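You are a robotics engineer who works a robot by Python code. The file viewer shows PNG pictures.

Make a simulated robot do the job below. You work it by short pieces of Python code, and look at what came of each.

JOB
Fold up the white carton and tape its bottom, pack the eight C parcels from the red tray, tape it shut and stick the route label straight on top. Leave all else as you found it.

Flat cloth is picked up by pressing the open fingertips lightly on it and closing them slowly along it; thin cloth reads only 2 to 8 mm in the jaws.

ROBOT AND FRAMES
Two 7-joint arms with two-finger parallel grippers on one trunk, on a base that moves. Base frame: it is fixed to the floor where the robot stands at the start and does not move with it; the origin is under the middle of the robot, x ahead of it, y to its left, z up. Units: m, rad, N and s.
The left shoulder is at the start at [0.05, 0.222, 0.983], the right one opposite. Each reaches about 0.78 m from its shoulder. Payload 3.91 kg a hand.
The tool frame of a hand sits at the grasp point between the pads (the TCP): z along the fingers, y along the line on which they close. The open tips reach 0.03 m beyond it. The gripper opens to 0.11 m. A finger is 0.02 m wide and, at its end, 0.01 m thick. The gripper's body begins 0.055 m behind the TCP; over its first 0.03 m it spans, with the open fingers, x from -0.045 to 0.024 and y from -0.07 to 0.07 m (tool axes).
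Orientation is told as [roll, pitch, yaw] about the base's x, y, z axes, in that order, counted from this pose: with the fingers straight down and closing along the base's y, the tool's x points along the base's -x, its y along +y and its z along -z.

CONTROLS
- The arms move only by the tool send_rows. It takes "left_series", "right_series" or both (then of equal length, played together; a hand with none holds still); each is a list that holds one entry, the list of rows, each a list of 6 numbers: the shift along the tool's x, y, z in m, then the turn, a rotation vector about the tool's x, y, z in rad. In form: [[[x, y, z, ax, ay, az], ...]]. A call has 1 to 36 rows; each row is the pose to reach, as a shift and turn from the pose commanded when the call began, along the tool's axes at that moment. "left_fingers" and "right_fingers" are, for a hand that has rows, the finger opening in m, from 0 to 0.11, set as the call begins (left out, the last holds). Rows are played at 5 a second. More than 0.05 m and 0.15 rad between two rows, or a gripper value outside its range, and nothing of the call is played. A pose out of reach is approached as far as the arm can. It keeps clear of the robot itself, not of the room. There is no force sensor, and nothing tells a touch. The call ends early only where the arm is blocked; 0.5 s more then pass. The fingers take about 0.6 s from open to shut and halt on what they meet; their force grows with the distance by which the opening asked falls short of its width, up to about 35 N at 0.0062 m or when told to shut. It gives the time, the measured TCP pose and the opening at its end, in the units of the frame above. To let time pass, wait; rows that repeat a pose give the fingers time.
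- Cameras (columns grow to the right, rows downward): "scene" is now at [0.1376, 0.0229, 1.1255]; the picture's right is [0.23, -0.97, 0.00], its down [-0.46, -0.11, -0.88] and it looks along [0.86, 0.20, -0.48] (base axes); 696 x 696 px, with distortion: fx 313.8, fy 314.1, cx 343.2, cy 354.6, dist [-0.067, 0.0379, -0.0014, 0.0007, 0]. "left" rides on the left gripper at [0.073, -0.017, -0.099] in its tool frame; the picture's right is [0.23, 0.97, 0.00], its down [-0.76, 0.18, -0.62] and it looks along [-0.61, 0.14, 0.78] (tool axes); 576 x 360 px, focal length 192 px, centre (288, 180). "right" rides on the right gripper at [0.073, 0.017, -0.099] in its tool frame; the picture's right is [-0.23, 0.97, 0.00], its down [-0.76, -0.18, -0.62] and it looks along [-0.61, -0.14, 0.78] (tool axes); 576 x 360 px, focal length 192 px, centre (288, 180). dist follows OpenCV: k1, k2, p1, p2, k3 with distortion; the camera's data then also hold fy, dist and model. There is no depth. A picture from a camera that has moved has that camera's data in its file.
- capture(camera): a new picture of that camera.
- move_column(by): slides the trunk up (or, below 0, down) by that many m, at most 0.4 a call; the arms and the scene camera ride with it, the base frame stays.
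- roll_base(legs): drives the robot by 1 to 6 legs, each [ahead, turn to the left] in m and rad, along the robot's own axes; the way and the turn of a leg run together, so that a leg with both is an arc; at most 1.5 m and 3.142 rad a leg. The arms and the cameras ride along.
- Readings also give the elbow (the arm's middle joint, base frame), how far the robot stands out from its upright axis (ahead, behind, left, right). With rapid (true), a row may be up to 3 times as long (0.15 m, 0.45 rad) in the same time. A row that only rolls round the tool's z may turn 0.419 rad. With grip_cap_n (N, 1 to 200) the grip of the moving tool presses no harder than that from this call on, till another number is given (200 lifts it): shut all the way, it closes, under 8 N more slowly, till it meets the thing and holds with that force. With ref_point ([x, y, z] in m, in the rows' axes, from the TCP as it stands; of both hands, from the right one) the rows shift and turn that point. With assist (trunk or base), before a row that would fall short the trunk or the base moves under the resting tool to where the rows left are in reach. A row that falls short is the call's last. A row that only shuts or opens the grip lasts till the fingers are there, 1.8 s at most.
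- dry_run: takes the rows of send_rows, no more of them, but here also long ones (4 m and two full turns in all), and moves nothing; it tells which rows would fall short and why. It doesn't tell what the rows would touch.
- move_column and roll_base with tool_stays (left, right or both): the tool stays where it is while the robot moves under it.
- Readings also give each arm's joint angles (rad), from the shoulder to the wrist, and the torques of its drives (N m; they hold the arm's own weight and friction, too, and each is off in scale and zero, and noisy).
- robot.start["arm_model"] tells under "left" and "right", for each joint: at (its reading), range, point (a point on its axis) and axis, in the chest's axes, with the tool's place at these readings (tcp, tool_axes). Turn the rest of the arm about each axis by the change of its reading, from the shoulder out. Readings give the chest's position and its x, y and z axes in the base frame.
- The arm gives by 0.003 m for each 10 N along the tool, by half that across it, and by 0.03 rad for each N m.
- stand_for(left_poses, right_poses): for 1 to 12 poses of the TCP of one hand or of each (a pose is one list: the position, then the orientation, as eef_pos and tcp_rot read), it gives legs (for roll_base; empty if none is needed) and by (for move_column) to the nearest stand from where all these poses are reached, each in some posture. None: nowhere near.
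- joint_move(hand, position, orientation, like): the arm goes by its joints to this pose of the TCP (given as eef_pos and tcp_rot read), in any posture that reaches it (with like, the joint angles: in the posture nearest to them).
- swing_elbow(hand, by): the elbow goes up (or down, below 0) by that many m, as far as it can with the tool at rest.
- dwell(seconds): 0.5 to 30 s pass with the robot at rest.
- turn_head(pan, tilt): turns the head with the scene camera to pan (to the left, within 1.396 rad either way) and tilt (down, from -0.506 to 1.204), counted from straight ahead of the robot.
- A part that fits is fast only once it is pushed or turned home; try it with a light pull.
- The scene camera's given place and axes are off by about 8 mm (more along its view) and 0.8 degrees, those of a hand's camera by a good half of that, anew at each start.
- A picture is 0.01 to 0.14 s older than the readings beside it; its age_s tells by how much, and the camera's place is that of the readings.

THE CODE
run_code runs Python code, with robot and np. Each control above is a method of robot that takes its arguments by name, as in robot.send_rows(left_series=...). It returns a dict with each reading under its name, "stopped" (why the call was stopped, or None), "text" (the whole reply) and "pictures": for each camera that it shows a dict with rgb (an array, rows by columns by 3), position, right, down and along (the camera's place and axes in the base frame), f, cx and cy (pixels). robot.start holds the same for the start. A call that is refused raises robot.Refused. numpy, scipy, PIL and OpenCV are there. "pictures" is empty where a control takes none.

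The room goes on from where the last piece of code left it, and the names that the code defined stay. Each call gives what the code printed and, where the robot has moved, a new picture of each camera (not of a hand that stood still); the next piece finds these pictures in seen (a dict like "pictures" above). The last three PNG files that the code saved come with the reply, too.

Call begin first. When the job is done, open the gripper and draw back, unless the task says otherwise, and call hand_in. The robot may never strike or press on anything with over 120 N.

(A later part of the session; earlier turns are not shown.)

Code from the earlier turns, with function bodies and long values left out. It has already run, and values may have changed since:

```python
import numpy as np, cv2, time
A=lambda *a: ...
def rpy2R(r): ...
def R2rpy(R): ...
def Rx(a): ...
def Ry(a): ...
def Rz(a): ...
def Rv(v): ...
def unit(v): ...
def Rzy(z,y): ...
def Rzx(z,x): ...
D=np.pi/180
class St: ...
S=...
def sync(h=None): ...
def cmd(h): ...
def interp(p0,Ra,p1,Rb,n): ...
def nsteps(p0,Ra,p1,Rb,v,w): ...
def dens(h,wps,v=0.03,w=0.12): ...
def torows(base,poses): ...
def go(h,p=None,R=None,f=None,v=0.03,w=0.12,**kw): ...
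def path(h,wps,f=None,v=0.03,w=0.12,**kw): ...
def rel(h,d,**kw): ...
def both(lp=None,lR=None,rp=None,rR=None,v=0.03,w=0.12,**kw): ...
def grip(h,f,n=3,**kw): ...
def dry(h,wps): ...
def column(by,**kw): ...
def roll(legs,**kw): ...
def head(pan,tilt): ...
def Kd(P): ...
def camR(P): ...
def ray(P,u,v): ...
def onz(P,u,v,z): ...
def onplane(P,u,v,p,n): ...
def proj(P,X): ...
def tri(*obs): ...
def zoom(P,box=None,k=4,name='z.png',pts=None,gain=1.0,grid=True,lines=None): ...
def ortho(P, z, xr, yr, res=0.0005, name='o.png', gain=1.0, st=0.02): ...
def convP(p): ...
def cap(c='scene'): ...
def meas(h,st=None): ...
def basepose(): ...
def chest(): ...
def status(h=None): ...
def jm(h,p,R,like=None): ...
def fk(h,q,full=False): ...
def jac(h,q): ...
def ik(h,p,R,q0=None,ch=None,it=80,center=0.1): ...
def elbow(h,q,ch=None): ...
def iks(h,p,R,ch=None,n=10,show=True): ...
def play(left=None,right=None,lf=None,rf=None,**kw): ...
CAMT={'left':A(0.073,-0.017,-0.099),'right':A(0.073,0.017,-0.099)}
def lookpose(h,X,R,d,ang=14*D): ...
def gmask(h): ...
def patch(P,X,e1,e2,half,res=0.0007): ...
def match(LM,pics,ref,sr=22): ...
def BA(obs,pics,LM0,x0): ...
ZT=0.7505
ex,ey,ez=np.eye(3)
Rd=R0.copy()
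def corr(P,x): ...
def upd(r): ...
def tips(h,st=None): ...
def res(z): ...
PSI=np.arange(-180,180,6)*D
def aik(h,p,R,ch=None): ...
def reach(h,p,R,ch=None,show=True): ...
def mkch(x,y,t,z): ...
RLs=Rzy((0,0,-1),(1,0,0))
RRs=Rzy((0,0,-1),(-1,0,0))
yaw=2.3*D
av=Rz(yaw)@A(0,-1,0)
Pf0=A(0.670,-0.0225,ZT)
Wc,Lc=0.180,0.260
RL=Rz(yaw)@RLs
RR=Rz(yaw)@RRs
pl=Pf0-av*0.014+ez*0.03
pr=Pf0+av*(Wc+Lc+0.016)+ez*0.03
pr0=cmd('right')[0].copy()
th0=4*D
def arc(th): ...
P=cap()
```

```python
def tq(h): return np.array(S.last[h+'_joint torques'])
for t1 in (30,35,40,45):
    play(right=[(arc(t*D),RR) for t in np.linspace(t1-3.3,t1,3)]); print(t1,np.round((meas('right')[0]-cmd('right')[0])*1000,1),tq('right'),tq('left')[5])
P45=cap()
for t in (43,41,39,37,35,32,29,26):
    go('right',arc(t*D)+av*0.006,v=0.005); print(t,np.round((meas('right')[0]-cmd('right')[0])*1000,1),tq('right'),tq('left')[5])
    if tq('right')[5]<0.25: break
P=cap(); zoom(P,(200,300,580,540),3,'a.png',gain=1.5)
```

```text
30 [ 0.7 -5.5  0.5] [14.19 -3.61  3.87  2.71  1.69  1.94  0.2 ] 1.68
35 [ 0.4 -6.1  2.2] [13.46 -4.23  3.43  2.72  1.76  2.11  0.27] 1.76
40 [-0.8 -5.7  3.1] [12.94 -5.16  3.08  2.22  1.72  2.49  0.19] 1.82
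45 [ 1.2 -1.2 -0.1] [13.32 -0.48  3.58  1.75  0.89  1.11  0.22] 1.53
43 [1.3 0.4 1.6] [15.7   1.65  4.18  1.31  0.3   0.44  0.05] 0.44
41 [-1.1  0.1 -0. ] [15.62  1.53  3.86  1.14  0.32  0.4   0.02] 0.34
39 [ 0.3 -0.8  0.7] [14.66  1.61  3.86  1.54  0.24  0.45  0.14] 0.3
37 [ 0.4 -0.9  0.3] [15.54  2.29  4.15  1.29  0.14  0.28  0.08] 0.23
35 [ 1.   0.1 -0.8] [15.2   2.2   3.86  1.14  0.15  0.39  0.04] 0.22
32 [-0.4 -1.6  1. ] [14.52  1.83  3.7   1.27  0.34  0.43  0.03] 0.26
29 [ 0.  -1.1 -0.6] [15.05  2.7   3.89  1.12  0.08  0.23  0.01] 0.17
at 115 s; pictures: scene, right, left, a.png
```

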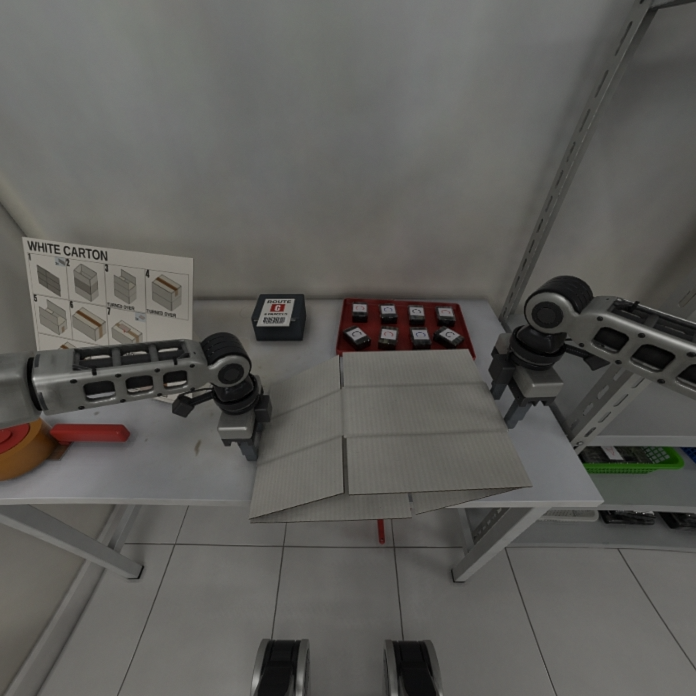

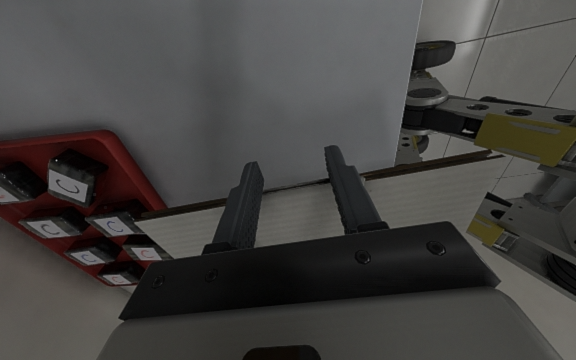

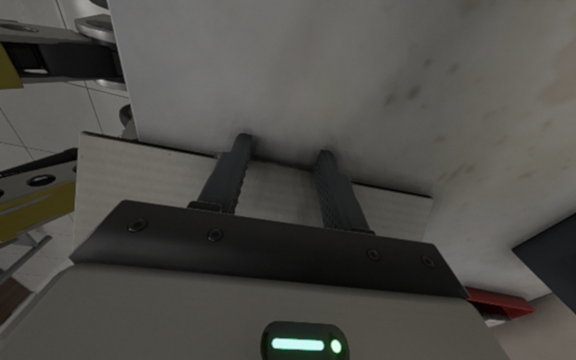

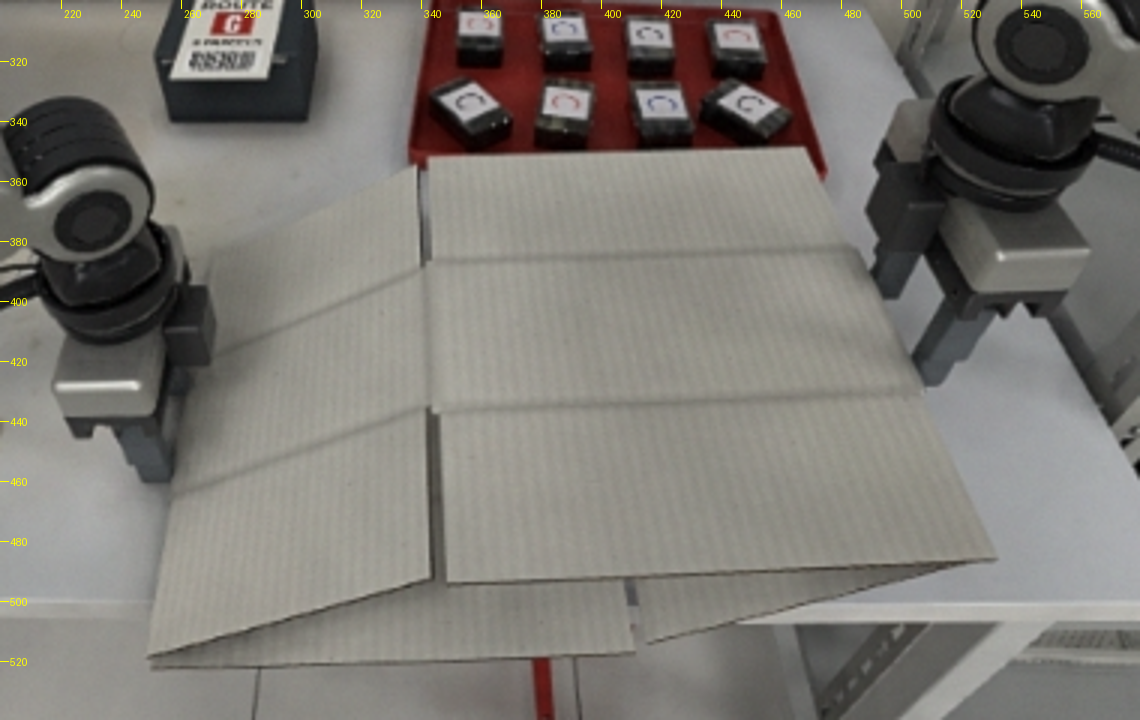

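```python
for t in (26,23,20):
    go('right',arc(t*D)+av*0.007,v=0.005)
rel('right',av*0.015,v=0.004); robot.dwell(seconds=2)
P=cap(); zoom(P,(200,300,580,540),4,'a.png',gain=1.5)
zoom(P45,(200,300,580,540),4,'b.png',gain=1.5)
```

```text
at 121 s; pictures: scene, right, a.png, b.png
```

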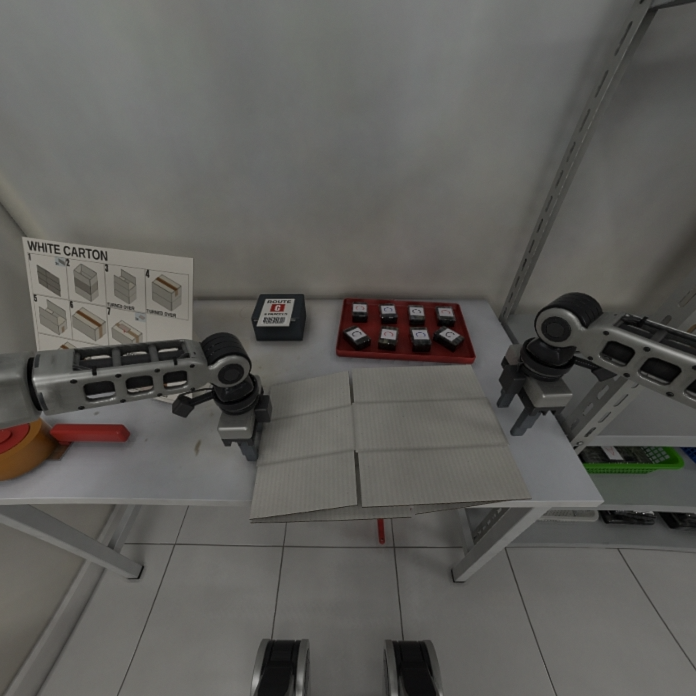

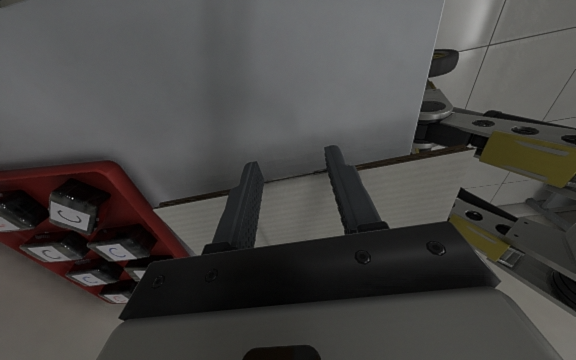

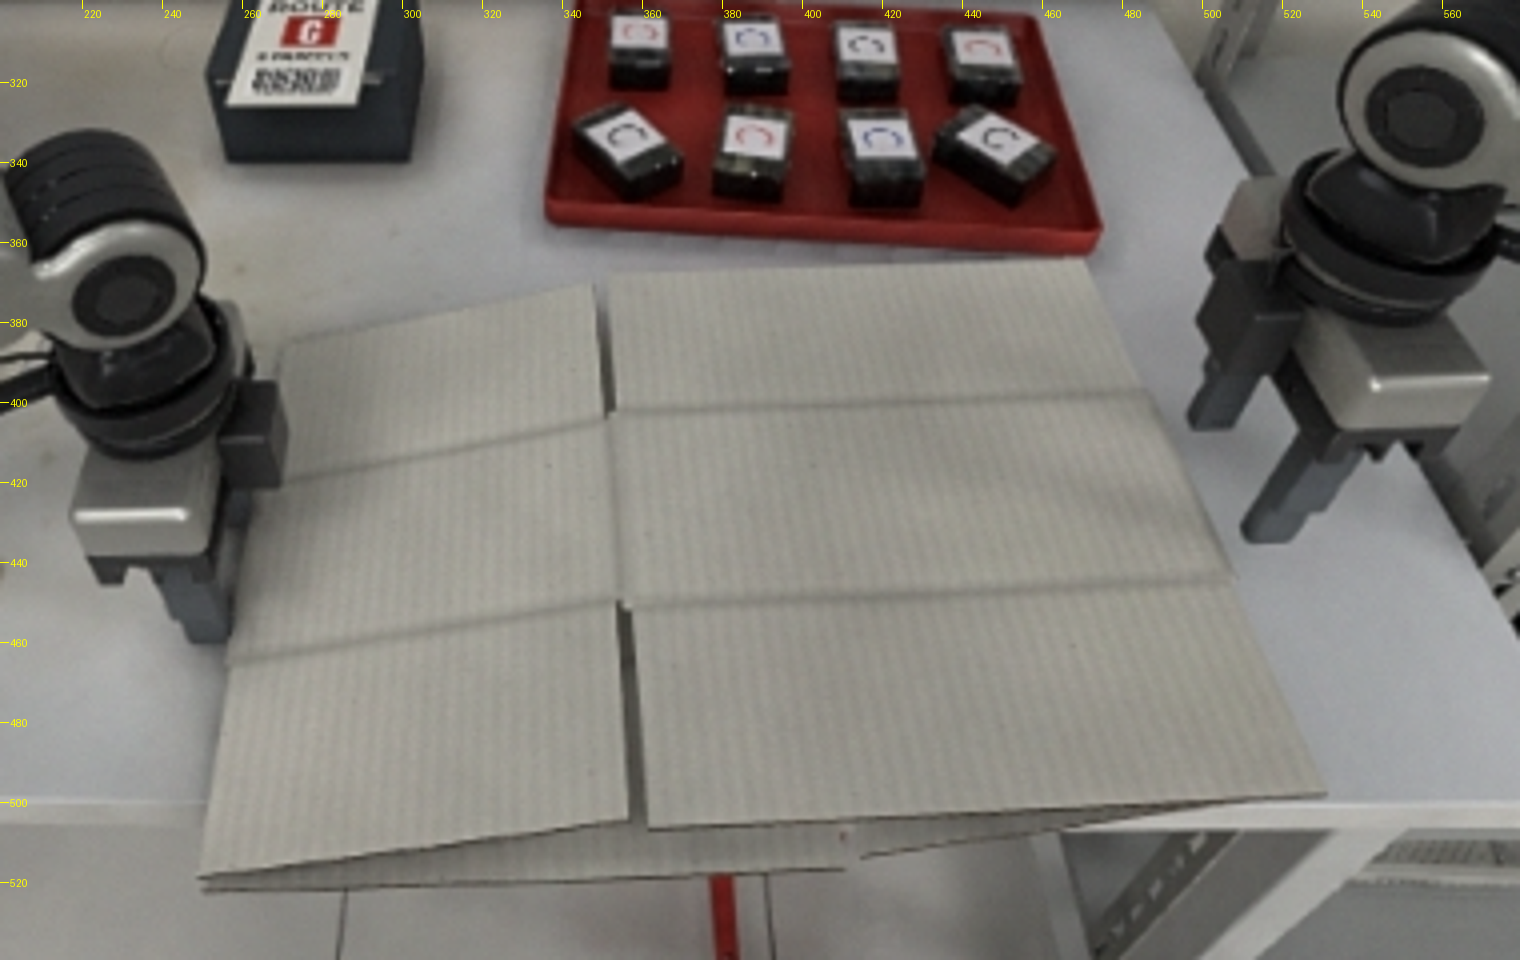

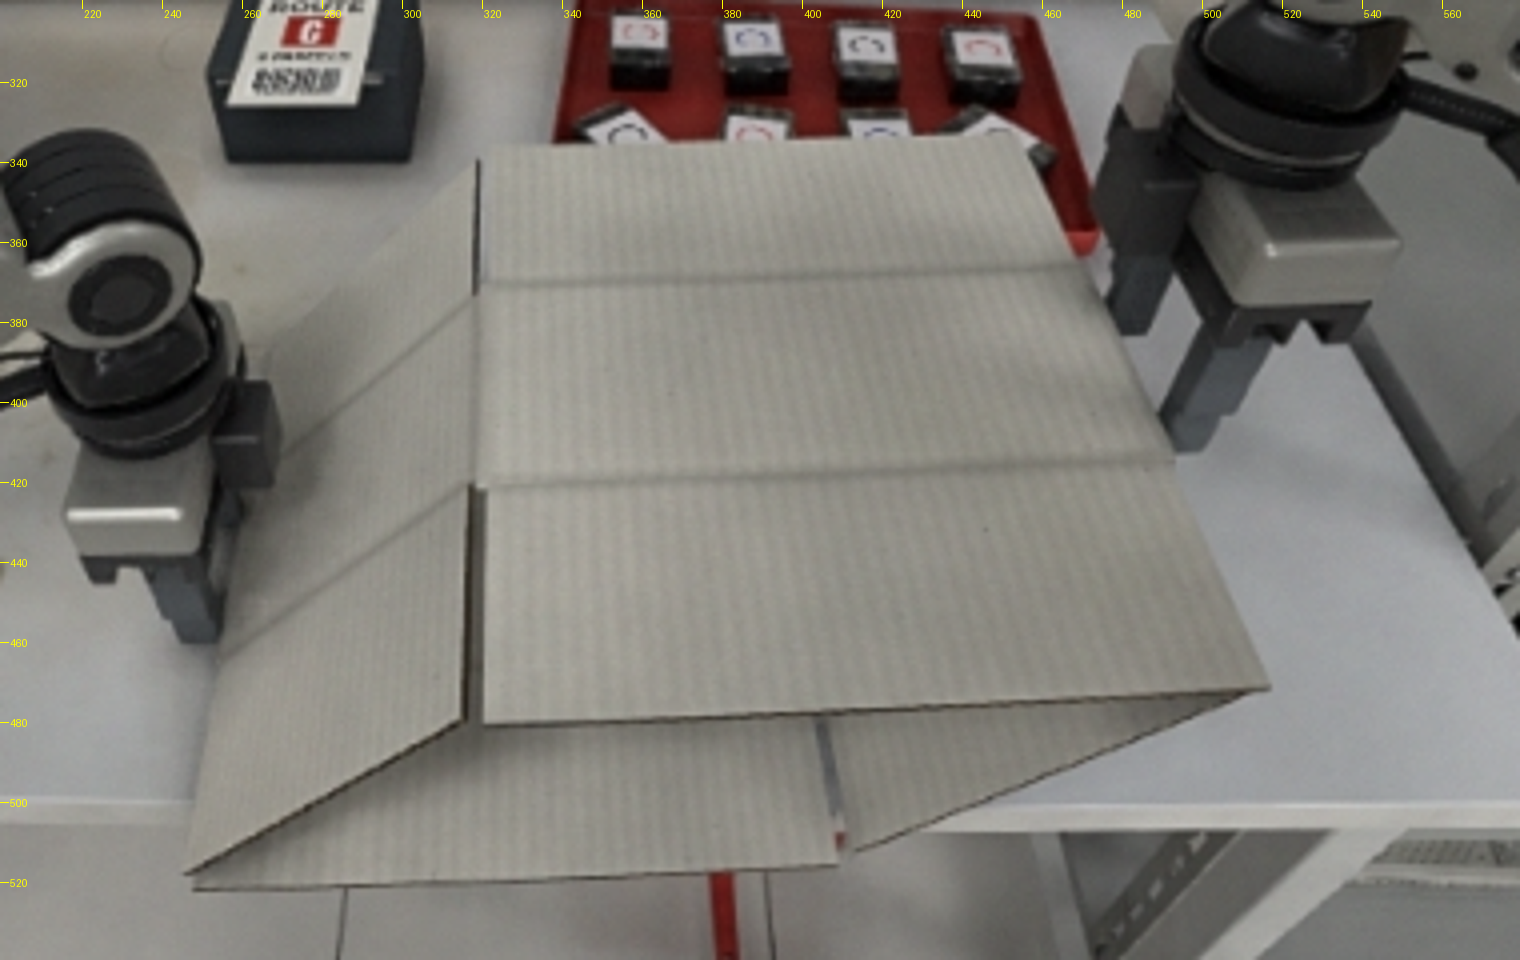

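```python
print(onplane(P,356.5,504.5,(0.541,0,0),ex),onplane(P45,315,479.5,(0.538,0,0),ex))
bx=Rz(yaw)@ex
Pc0=A(0.670,-0.0205,ZT)
def rpose(th,lean,pre=0.003):
    c=Pc0+av*(Lc+0.003+Wc*np.cos(th)-pre)+ez*(0.004+Wc*np.sin(th)); R=Rv(-bx*lean)@RR
    return c-R@A(-0.01,0,0.005),R
def lpose(lean):
    R=Rv(-bx*lean)@RL
    return Pc0+ez*(0.0005+0.02*np.sin(lean))-R@A(-0.01,0,0.03),R
print(lpose(0)[0],cmd('left')[0],rpose(14*D,0)[0],cmd('right')[0])
p,R=rpose(14*D,0); path('right',[(p+av*0.02,R),(p,R)],v=0.006)
play(right=[rpose(t*D,0) for t in np.arange(16,50.1,2)]); print(tq('right'),tq('left'))
T=np.linspace(52,90,16)
play(right=[rpose(t*D,(t-50)/40*18*D) for t in T],left=[lpose((t-50)/40*35*D) for t in T]); status()
P=cap(); zoom(P,(120,280,520,540),3.5,'a.png',gain=1.5)
```

```text
[ 0.541  -0.1973  0.7972] [ 0.538  -0.1418  0.884 ]
[ 0.6696 -0.0105  0.781 ] [ 0.6696 -0.0115  0.78  ] [ 0.6878 -0.4648  0.803 ] [ 0.6882 -0.4757  0.8355]
[15.25 -0.54  3.67  1.46  0.43  0.77  0.14] [12.21 -1.42  7.07  2.34  0.54  0.68  0.1 ]
left p [0.6703 0.0063 0.7797] z [ 0.02 -0.57 -0.82] y [ 1.    0.04 -0.  ] w 0.0499 err mm [ 1.3  1.4 -1.6] deg [0.1 0.1 0.1] 
   q [1.023, 0.929, -1.494, 1.555, 1.838, -0.873, -1.171] elb [0.446 0.269 1.045] tq [11.26, 1.35, 6.84, 2.74, 0.77, 0.3, 0.13]
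right p [ 0.6795 -0.2889  0.9421] z [ 0.01 -0.31 -0.95] y [-1.   -0.04  0.  ] w 0.0505 err mm [-1.3 -0.7 -0.2] deg [0.1 0.1 0. ] 
   q [1.564, 0.374, -1.634, 1.604, 1.445, -1.796, -0.387] elb [ 0.565 -0.494  1.145] tq [17.55, -0.1, 4.05, 0.22, -0.07, 0.01, 0.09]
t 130.8 base [ 0.2251 -0.1852  0.002 ] chest z 1.1455
at 131 s; pictures: scene, right, left, a.png
```

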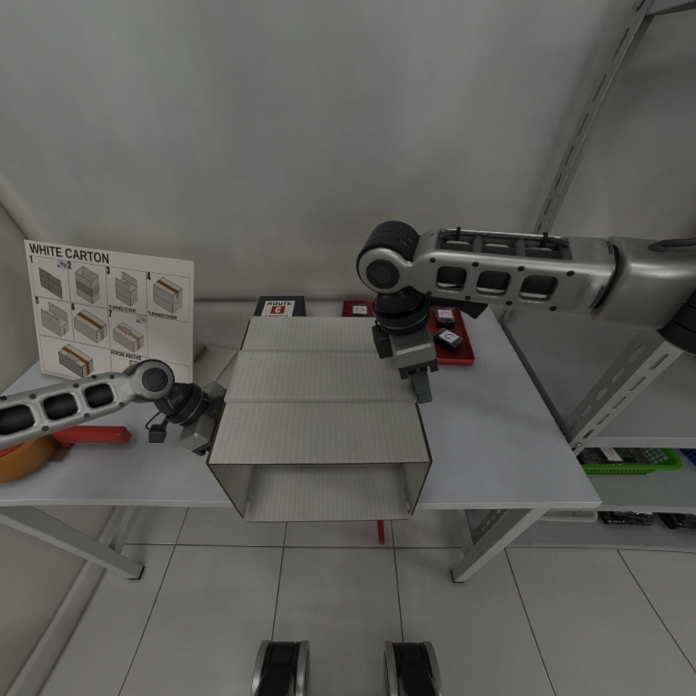

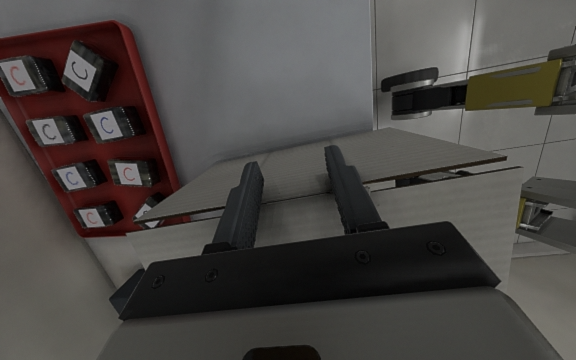

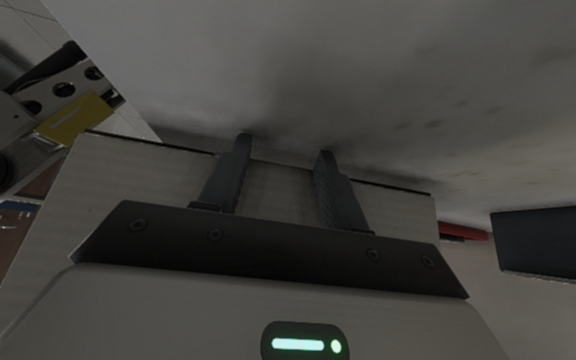

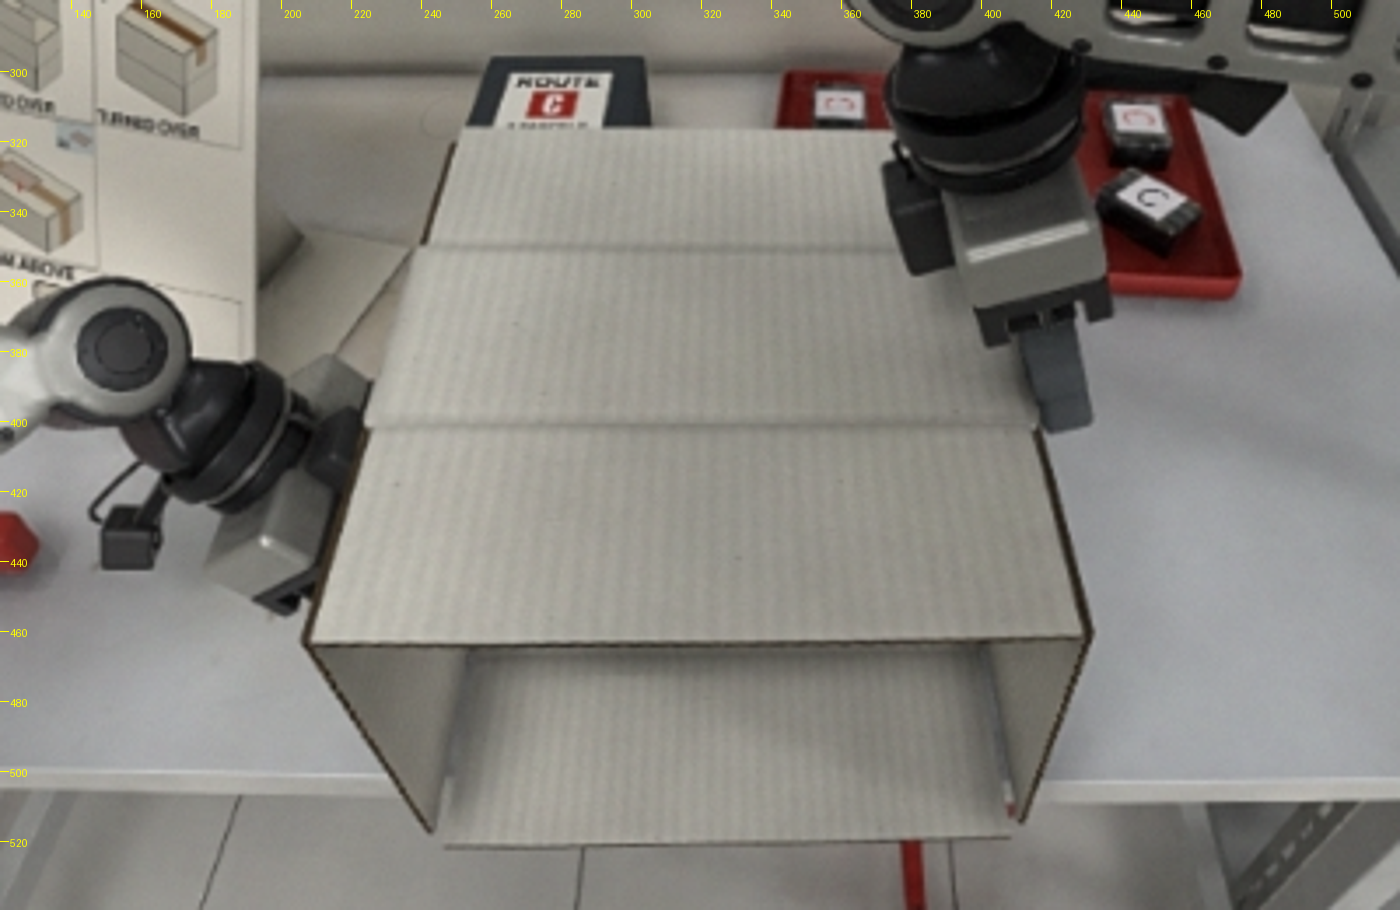

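```python
T=np.linspace(92,113,11)
play(right=[rpose(t*D,(18-(t-90)/23*6)*D) for t in T],left=[lpose(min(45,35+(t-90)/12*10)*D) for t in T]); status()
P113=cap(); zoom(P113,(120,280,520,540),3,'a.png',gain=1.5)
robot.dwell(seconds=3)
play(right=[rpose(t*D,12*D,0.0) for t in np.linspace(111,70,20)])
rel('right',av*0.03+ez*0.01,v=0.006); robot.dwell(seconds=2)
P=cap(); zoom(P,(160,280,560,540),3.5,'b.png',gain=1.5)
```

```text
left p [0.6697 0.0088 0.7783] z [ 0.03 -0.71 -0.7 ] y [1.   0.04 0.  ] w 0.0499 err mm [ 0.8  1.1 -1. ] deg [-0.4 -0.1  0.2] 
   q [0.895, 0.939, -1.377, 1.468, 2.072, -0.874, -1.44] elb [0.429 0.267 1.028] tq [10.26, 1.48, 6.8, 2.78, 1.01, 0.11, 0.01]
right p [ 0.6771 -0.22    0.9284] z [ 0.01 -0.21 -0.98] y [-1.   -0.04 -0.  ] w 0.0505 err mm [-0.8 -1.2  1.2] deg [-0.3 -0.1  0.1] 
   q [1.508, 0.216, -1.592, 1.492, 1.44, -1.735, -0.337] elb [ 0.577 -0.45   1.128] tq [17.08, -1.77, 4.03, 0.21, 0.05, 0.62, 0.03]
t 133.3 base [ 0.2251 -0.1852  0.002 ] chest z 1.1455
at 144 s; pictures: scene, right, left, a.png, b.png
```

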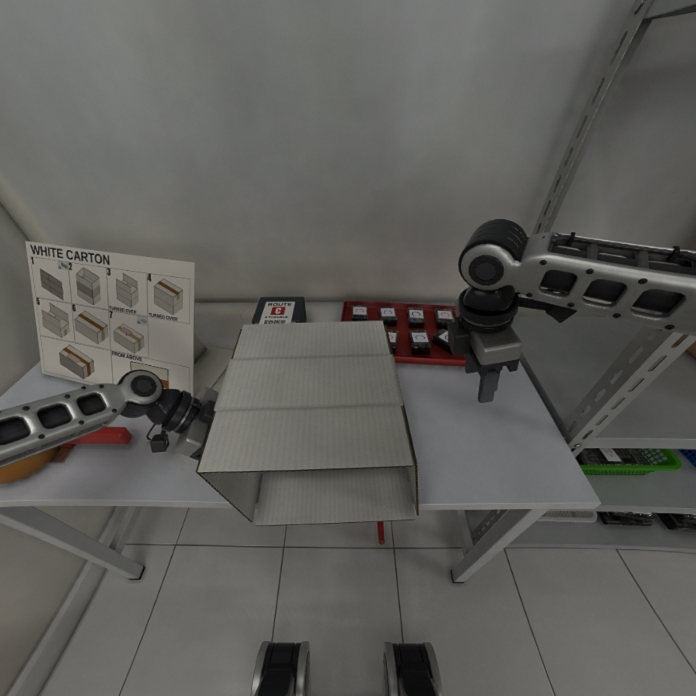

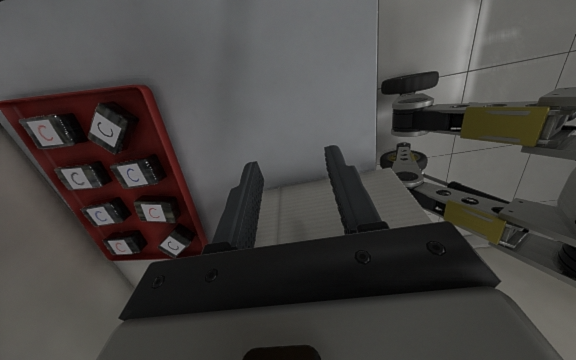

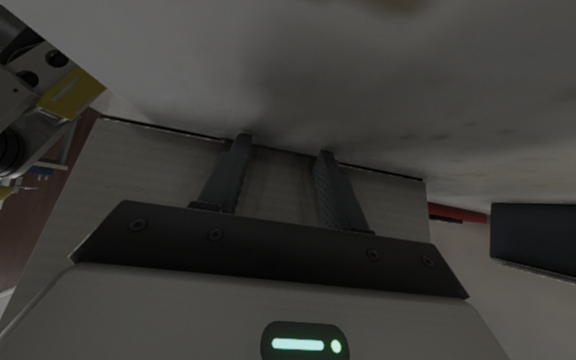

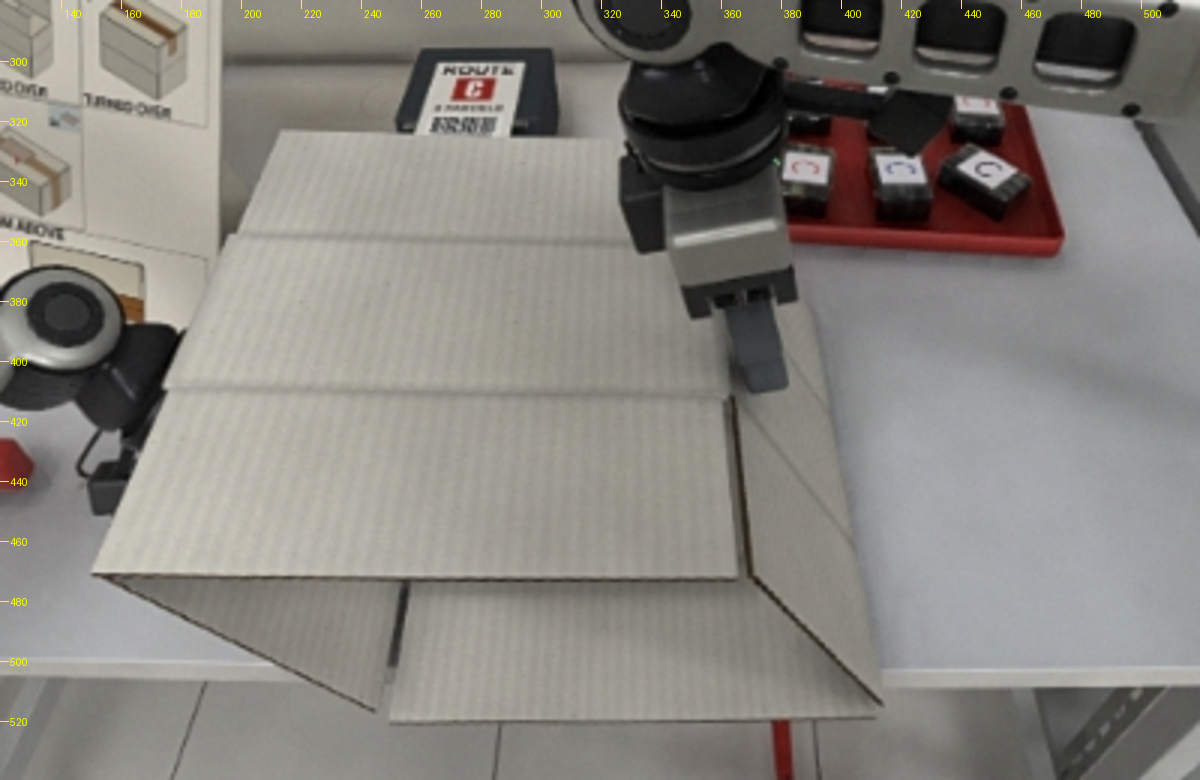

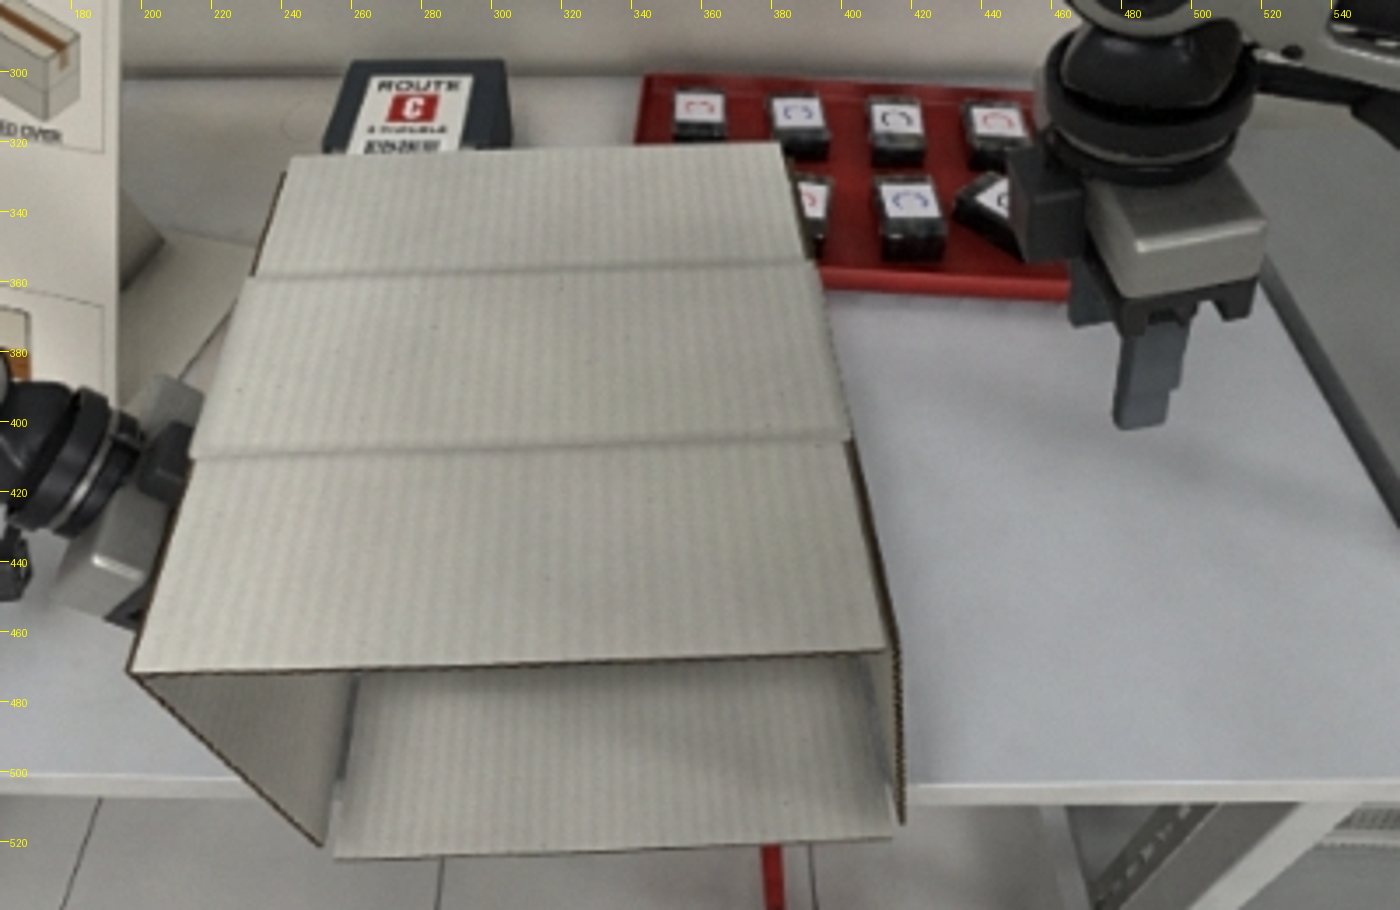

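```python
path('left',[(cmd('left')[0]+A(0,0.03,0.03),None),((0.62,0.10,0.90),Rx(-25*D)@RLs),((0.50,0.12,0.92),Rd)],v=0.03)
go('right',(0.52,-0.42,0.95),Rd,v=0.04)
P=cap(); Pq1=P
roll([[-0.14,0]]); head(0,0.65)
Pq2=cap(); status()
zoom(Pq1,(180,300,440,540),5,'a.png',gain=1.5); zoom(Pq2,(200,290,440,510),6,'b.png',gain=1.5)
```

```text
left p [0.3674 0.1197 0.9194] z [-0. -0. -1.] y [ 0.  1. -0.] w 0.0499 err mm [-0.4 -0.1 -0.1] deg [0. 0. 0.] 
   q [1.126, 1.518, -1.304, 2.435, 1.421, -1.473, 0.918] elb [0.177 0.335 1.139] tq [4.64, 2.56, 5.15, 0.95, 0.12, -0.01, 0.07]
right p [ 0.3831 -0.4202  0.9495] z [ 0.  0. -1.] y [-0.  1.  0.] w 0.0505 err mm [-0.4 -0.  -0.1] deg [0. 0. 0.] 
   q [1.41, 1.241, -1.449, 2.438, 1.513, -1.59, 1.196] elb [ 0.259 -0.679  1.139] tq [9.25, 1.14, 2.96, 0.1, -0.03, 0.1, 0.05]
t 154.7 base [ 0.0947 -0.1828  0.005 ] chest z 1.1506
at 155 s; pictures: scene, right, left, a.png, b.png
```

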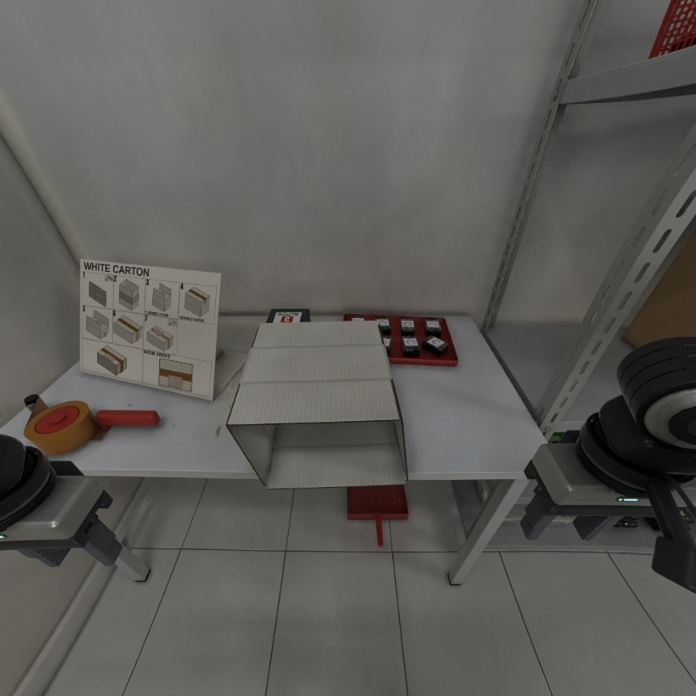

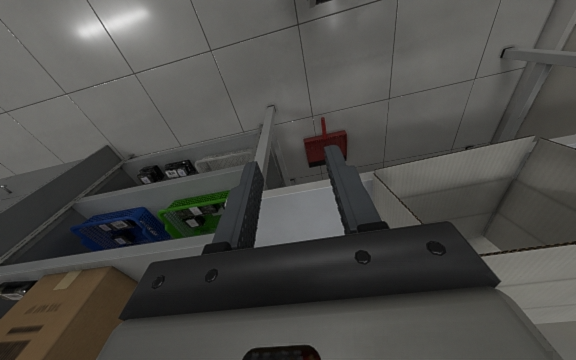

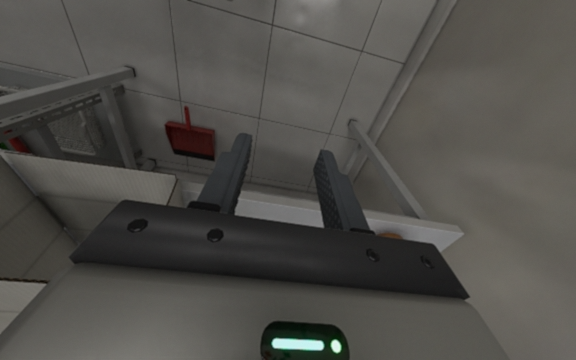

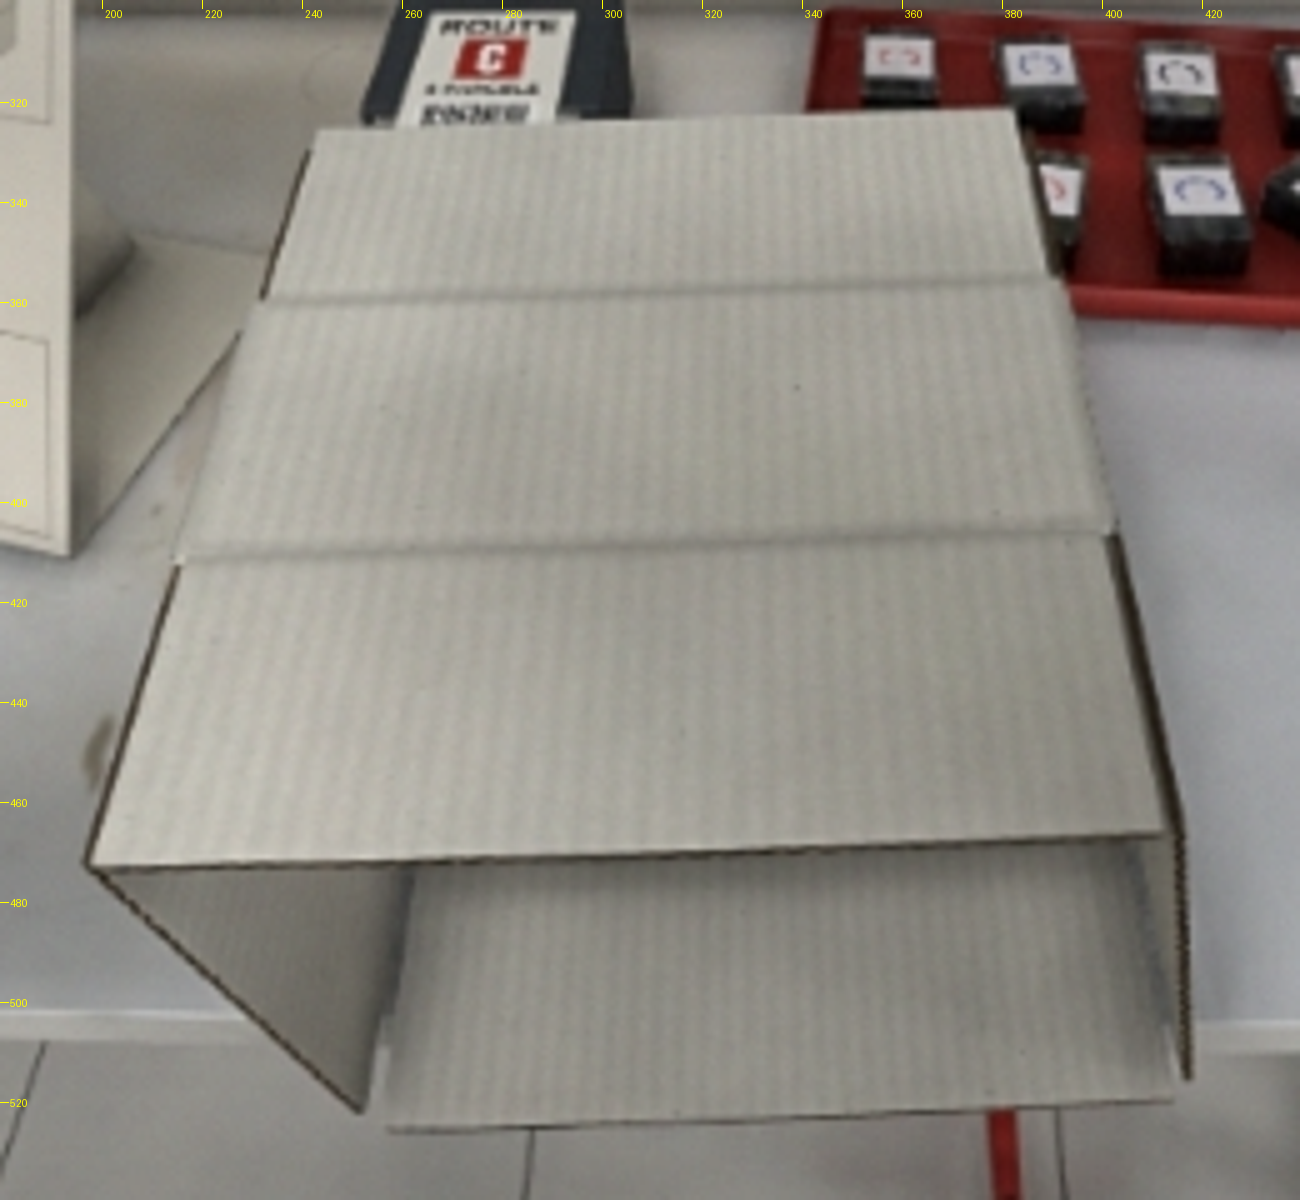

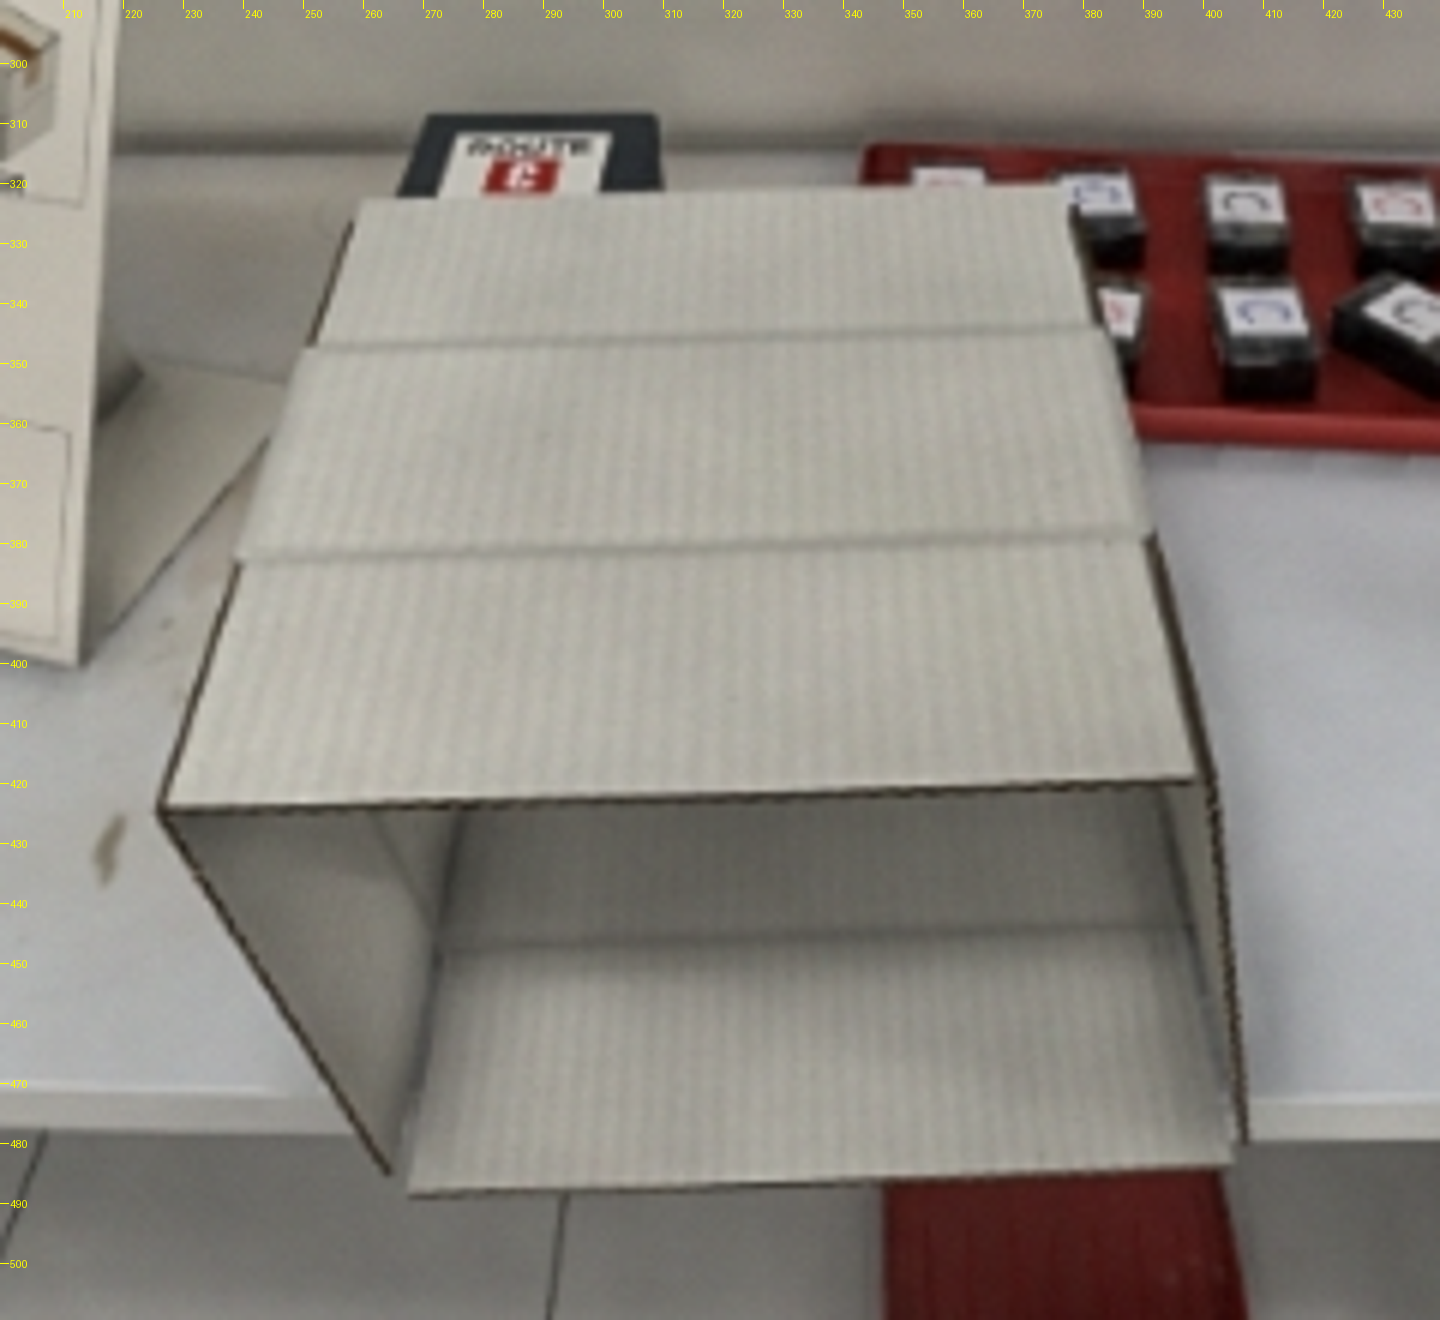

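```python
cs=dict(TL=((197.1,472.7),(226.2,424.8)),TR=((415.5,466.5),(401.2,420.3)),BL=((251.9,521.9),(264.5,485.2)),BR=((417.1,515.5),(406.8,480)),bL=((257.1,525.7),(267.5,488.7)),bR=((413.9,519.7),(404.8,483.2)),fL=((243.1,325.5),(259.7,322.8)),fR=((382.1,321.5),(377.5,320.2)),nR=((412.1,465.9),(398.3,419.3)),hL=((215.3,411.5),(238.8,383)),hR=((400.8,405.3),(390.3,378.7)),gL=((232.5,359.3),(251,347.3)),gR=((390.3,354.5),(383,343.7)))
C={}
for k,(a,b) in cs.items():
    C[k],e=tri((Pq1,*a),(Pq2,*b)); print(k,C[k],e, onz(Pq1,*a,0.9305 if k[0] in 'fnhg' else 0.752))
```

```text
TL [ 0.5282 -0.004   0.9292] [0.1, 0.1] [0.615  0.0845 0.752 ]
TR [ 0.538  -0.2643  0.9304] [0.1, 0.1] [ 0.6308 -0.3076  0.752 ]
BL [ 0.5323 -0.033   0.7566] [0.2, 0.2] [ 0.5338 -0.0319  0.752 ]
BR [ 0.5427 -0.2949  0.7597] [0.2, 0.2] [ 0.5454 -0.2969  0.752 ]
bL [ 0.5289 -0.0395  0.7501] [1.4, 1.4] [ 0.5282 -0.0414  0.752 ]
bR [ 0.5367 -0.2898  0.7587] [0.5, 0.5] [ 0.539  -0.2907  0.752 ]
fL [0.8019 0.0036 0.9388] [0.3, 0.3] [0.8126 0.0077 0.9305]
fR [ 0.8205 -0.2497  0.9342] [1.7, 1.7] [ 0.8251 -0.2487  0.9305]
nR [ 0.5371 -0.2595  0.9337] [0.2, 0.2] [ 0.5388 -0.2604  0.9305]
hL [ 0.6153 -0.0009  0.9336] [0.5, 0.5] [0.6174 0.0001 0.9305]
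hR [ 0.6272 -0.2575  0.9343] [0.0, 0.0] [ 0.6301 -0.2583  0.9305]
gL [0.7232 0.0045 0.9302] [0.8, 0.8] [0.7225 0.0034 0.9305]
gR [ 0.7318 -0.2544  0.9337] [0.6, 0.6] [ 0.735  -0.2544  0.9305]
at 155 s; pictures: none, as the robot has not moved
```

```python
lib6=r'''
def segd(p1,q1,p2,q2):
    s=np.linspace(0,1,9)[:,None]; a=p1+s*(q1-p1); d=q2-p2
    t=np.clip(((a-p2)@d)/max(d@d,1e-9),0,1)[:,None]; return np.linalg.norm(a-(p2+t*d),axis=1).min()
def armcaps(h,p,R,el,ch):
    s=1 if h=='left' else -1; Sh=ch[0]+ch[1]@A(0.05,s*0.2222,0); W=p-0.19*R[:,2]
    return [(Sh,el,0.06),(el,W,0.05),(W,p-0.11*R[:,2],0.05),(p+R@A(0,-.05,-.08),p+R@A(0,.05,-.08),0.035),(p+R@A(0,0,-.05),p+R@A(0,0,.02),0.015),(p+R@CAMT[h],p+R@CAMT[h],0.03)]
def capd(a,b): return min(segd(x[0],x[1],y[0],y[1])-x[2]-y[2] for x in a for y in b)
def best(h,p,R,ch,psi=(40,110),sg=-1):
    r=aik(h,p,R,ch)
    if r is None: return -1,None,None
    q,m,el=r; mm=np.where((q[...,5]*sg>0)&(PSI>=psi[0]*D)&(PSI<=psi[1]*D),m,-9)
    b,k=np.unravel_index((np.minimum(mm,0.5)-0.01*np.abs(PSI-1.4)).argmax(),mm.shape); return mm[b,k],q[b,k],el[k]
'''
open('lib6.py','w').write(lib6); exec(lib6)
def gunpose(rol,t,al,sgn):
    h=-np.cos(al)*ez-np.sin(al)*t; tg=np.cos(al)*t-np.sin(al)*ez
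    p=rol-0.22*h-0.038*tg; R=Rzx(np.cross(h,tg),sgn*h)
    caps=[(rol-0.31*h-.038*tg,rol-0.17*h-.038*tg,0.02),(rol-0.12*h-0.068*tg,rol-0.12*h-0.068*tg,0.06),(rol,rol-0.06*h,0.035)]
    return p,R,caps
post=[(A(0.72,-0.65,0.7),A(0.72,-0.65,1.6),0.03)]
card=[(A(0.755,0.138,0.75),A(0.85,0.115,1.02),0.005),(A(0.755,0.138,0.75),A(0.86,0.54,0.75),0.005),(A(0.80,0.127,0.885),A(0.905,0.53,0.885),0.005),(A(0.85,0.115,1.02),A(0.955,0.52,1.02),0.005)]
def evalcfg(Cx,Cy,phi,bx_,by_,bt,cz,zt,sgn,show=False):
    ch=mkch(bx_,by_,bt,cz); t=A(np.sin(phi),np.cos(phi),0); n=A(t[1],-t[0],0); Cc=A(Cx,Cy,zt)
    keys=[(-0.144,-0.05,0),(-0.13,0.012,0),(-0.07,0.012,20),(0,0.012,45),(0.13,0.012,70),(0.144,-0.05,70),(0.144,-0.05,40)]
    R1=Rzy(-ez-0.35*t*0,n); R1=R1 if R1[1,0]<0 or True else R1
    holds=[(Cc+0.04*t+0.03*ez+0.0*n,Rzy(-ez,-n))]*3
    z2=unit(-ez-0.8*n+0.3*t); holds+=[(Cc+0.065*n-0.05*t-0.03*z2,Rzx(z2,n))]*4
    out=[]
    for (a,z,al),(pr_,Rr) in zip(keys,holds):
        p,R,caps=gunpose(Cc+a*t+z*ez,t,al*D,sgn); m,q,el=best('left',p,R,ch); m2,q2,el2=best('right',pr_,Rr,ch)
        if q is None or q2 is None: return -1
        cl=armcaps('left',p,R,el,ch)+caps; cr=armcaps('right',pr_,Rr,el2,ch)
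        out.append((m,m2,capd(cl[1:],cr[1:]),capd(cl[1:],card),capd(cr[:3],post)))
        if show: print(np.round(out[-1],2),np.round(q,2),np.round(q2,2))
    o=np.array(out).min(0); return min(o[0]/5,o[1]/5,o[2],o[3],o[4])
rng=np.random.default_rng(1); res_=[]; t0=time.time()
while time.time()-t0<50:
    phi=rng.uniform(10,70)*D; Cx=0.575+0.131*np.sin(phi)+0.091*np.cos(phi)
    c=(Cx,rng.uniform(-0.32,-0.08),phi,rng.uniform(0.15,0.36),rng.uniform(-0.35,-0.05),rng.uniform(-0.2,0.5),rng.uniform(1.1,1.235),0.946,rng.choice([-1,1]))
    res_.append((evalcfg(*c),c))
res_.sort(key=lambda r:-r[0]); print(len(res_))
for s_,c in res_[:10]: print(round(s_,3),np.round(c,2),round(c[2]/D))
evalcfg(*res_[0][1],show=True)
```

```text
1487
-0.03 [ 0.73 -0.31  0.97  0.35 -0.29  0.13  1.22  0.95 -1.  ] 55
-0.035 [ 0.73 -0.31  0.79  0.33 -0.25  0.42  1.12  0.95 -1.  ] 45
-0.036 [ 0.73 -0.3   0.79  0.36 -0.26  0.28  1.16  0.95  1.  ] 45
-0.037 [ 0.72 -0.19  0.6   0.34 -0.12  0.43  1.17  0.95 -1.  ] 34
-0.037 [ 0.73 -0.13  0.94  0.34 -0.15  0.16  1.15  0.95 -1.  ] 54
-0.038 [ 0.71 -0.15  0.42  0.36 -0.17  0.42  1.19  0.95 -1.  ] 24
-0.038 [ 0.73 -0.23  0.96  0.36 -0.17 -0.02  1.1   0.95  1.  ] 55
-0.038 [ 0.73 -0.17  1.    0.36 -0.17  0.15  1.18  0.95 -1.  ] 57
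-0.039 [ 0.73 -0.19  0.9   0.34 -0.13  0.09  1.17  0.95 -1.  ] 52
-0.04 [ 0.73 -0.1   0.93  0.32 -0.14  0.06  1.14  0.95 -1.  ] 53
[ 0.11  0.53  0.06  0.21 -0.01] [ 1.22  0.07 -1.9   2.41 -0.48 -1.28 -1.61] [ 1.47  0.43 -1.64  1.75  1.46 -1.48  0.86]
[ 0.03  0.53  0.05  0.21 -0.01] [ 1.3   0.1  -1.67  2.49 -0.22 -1.28 -1.71] [ 1.47  0.43 -1.64  1.75  1.46 -1.48  0.86]
[ 0.16  0.53 -0.03  0.23 -0.01] [ 1.26  0.58 -1.48  2.36 -0.07 -0.66 -1.43] [ 1.47  0.43 -1.64  1.75  1.46 -1.48  0.86]
[ 0.61  0.53  0.04  0.19 -0.03] [ 1.16  0.73 -1.35  1.9   0.73 -0.05 -1.82] [ 0.72  1.1  -0.93  1.98  1.79 -1.17 -1.5 ]
[ 0.3   0.53  0.15  0.05 -0.03] [ 1.41  0.42 -1.9   0.81 -2.56 -0.8   2.24] [ 0.72  1.1  -0.93  1.98  1.79 -1.17 -1.5 ]
[ 0.01  0.53  0.17  0.03 -0.03] [ 1.14  0.14 -1.02  0.21  2.76 -1.08  2.42] [ 0.72  1.1  -0.93  1.98  1.79 -1.17 -1.5 ]
[ 0.56  0.53  0.14  0.09 -0.03] [ 1.52  0.58 -1.96  1.3  -2.3  -0.56  1.42] [ 0.72  1.1  -0.93  1.98  1.79 -1.17 -1.5 ]
at 155 s; pictures: none, as the robot has not moved
```

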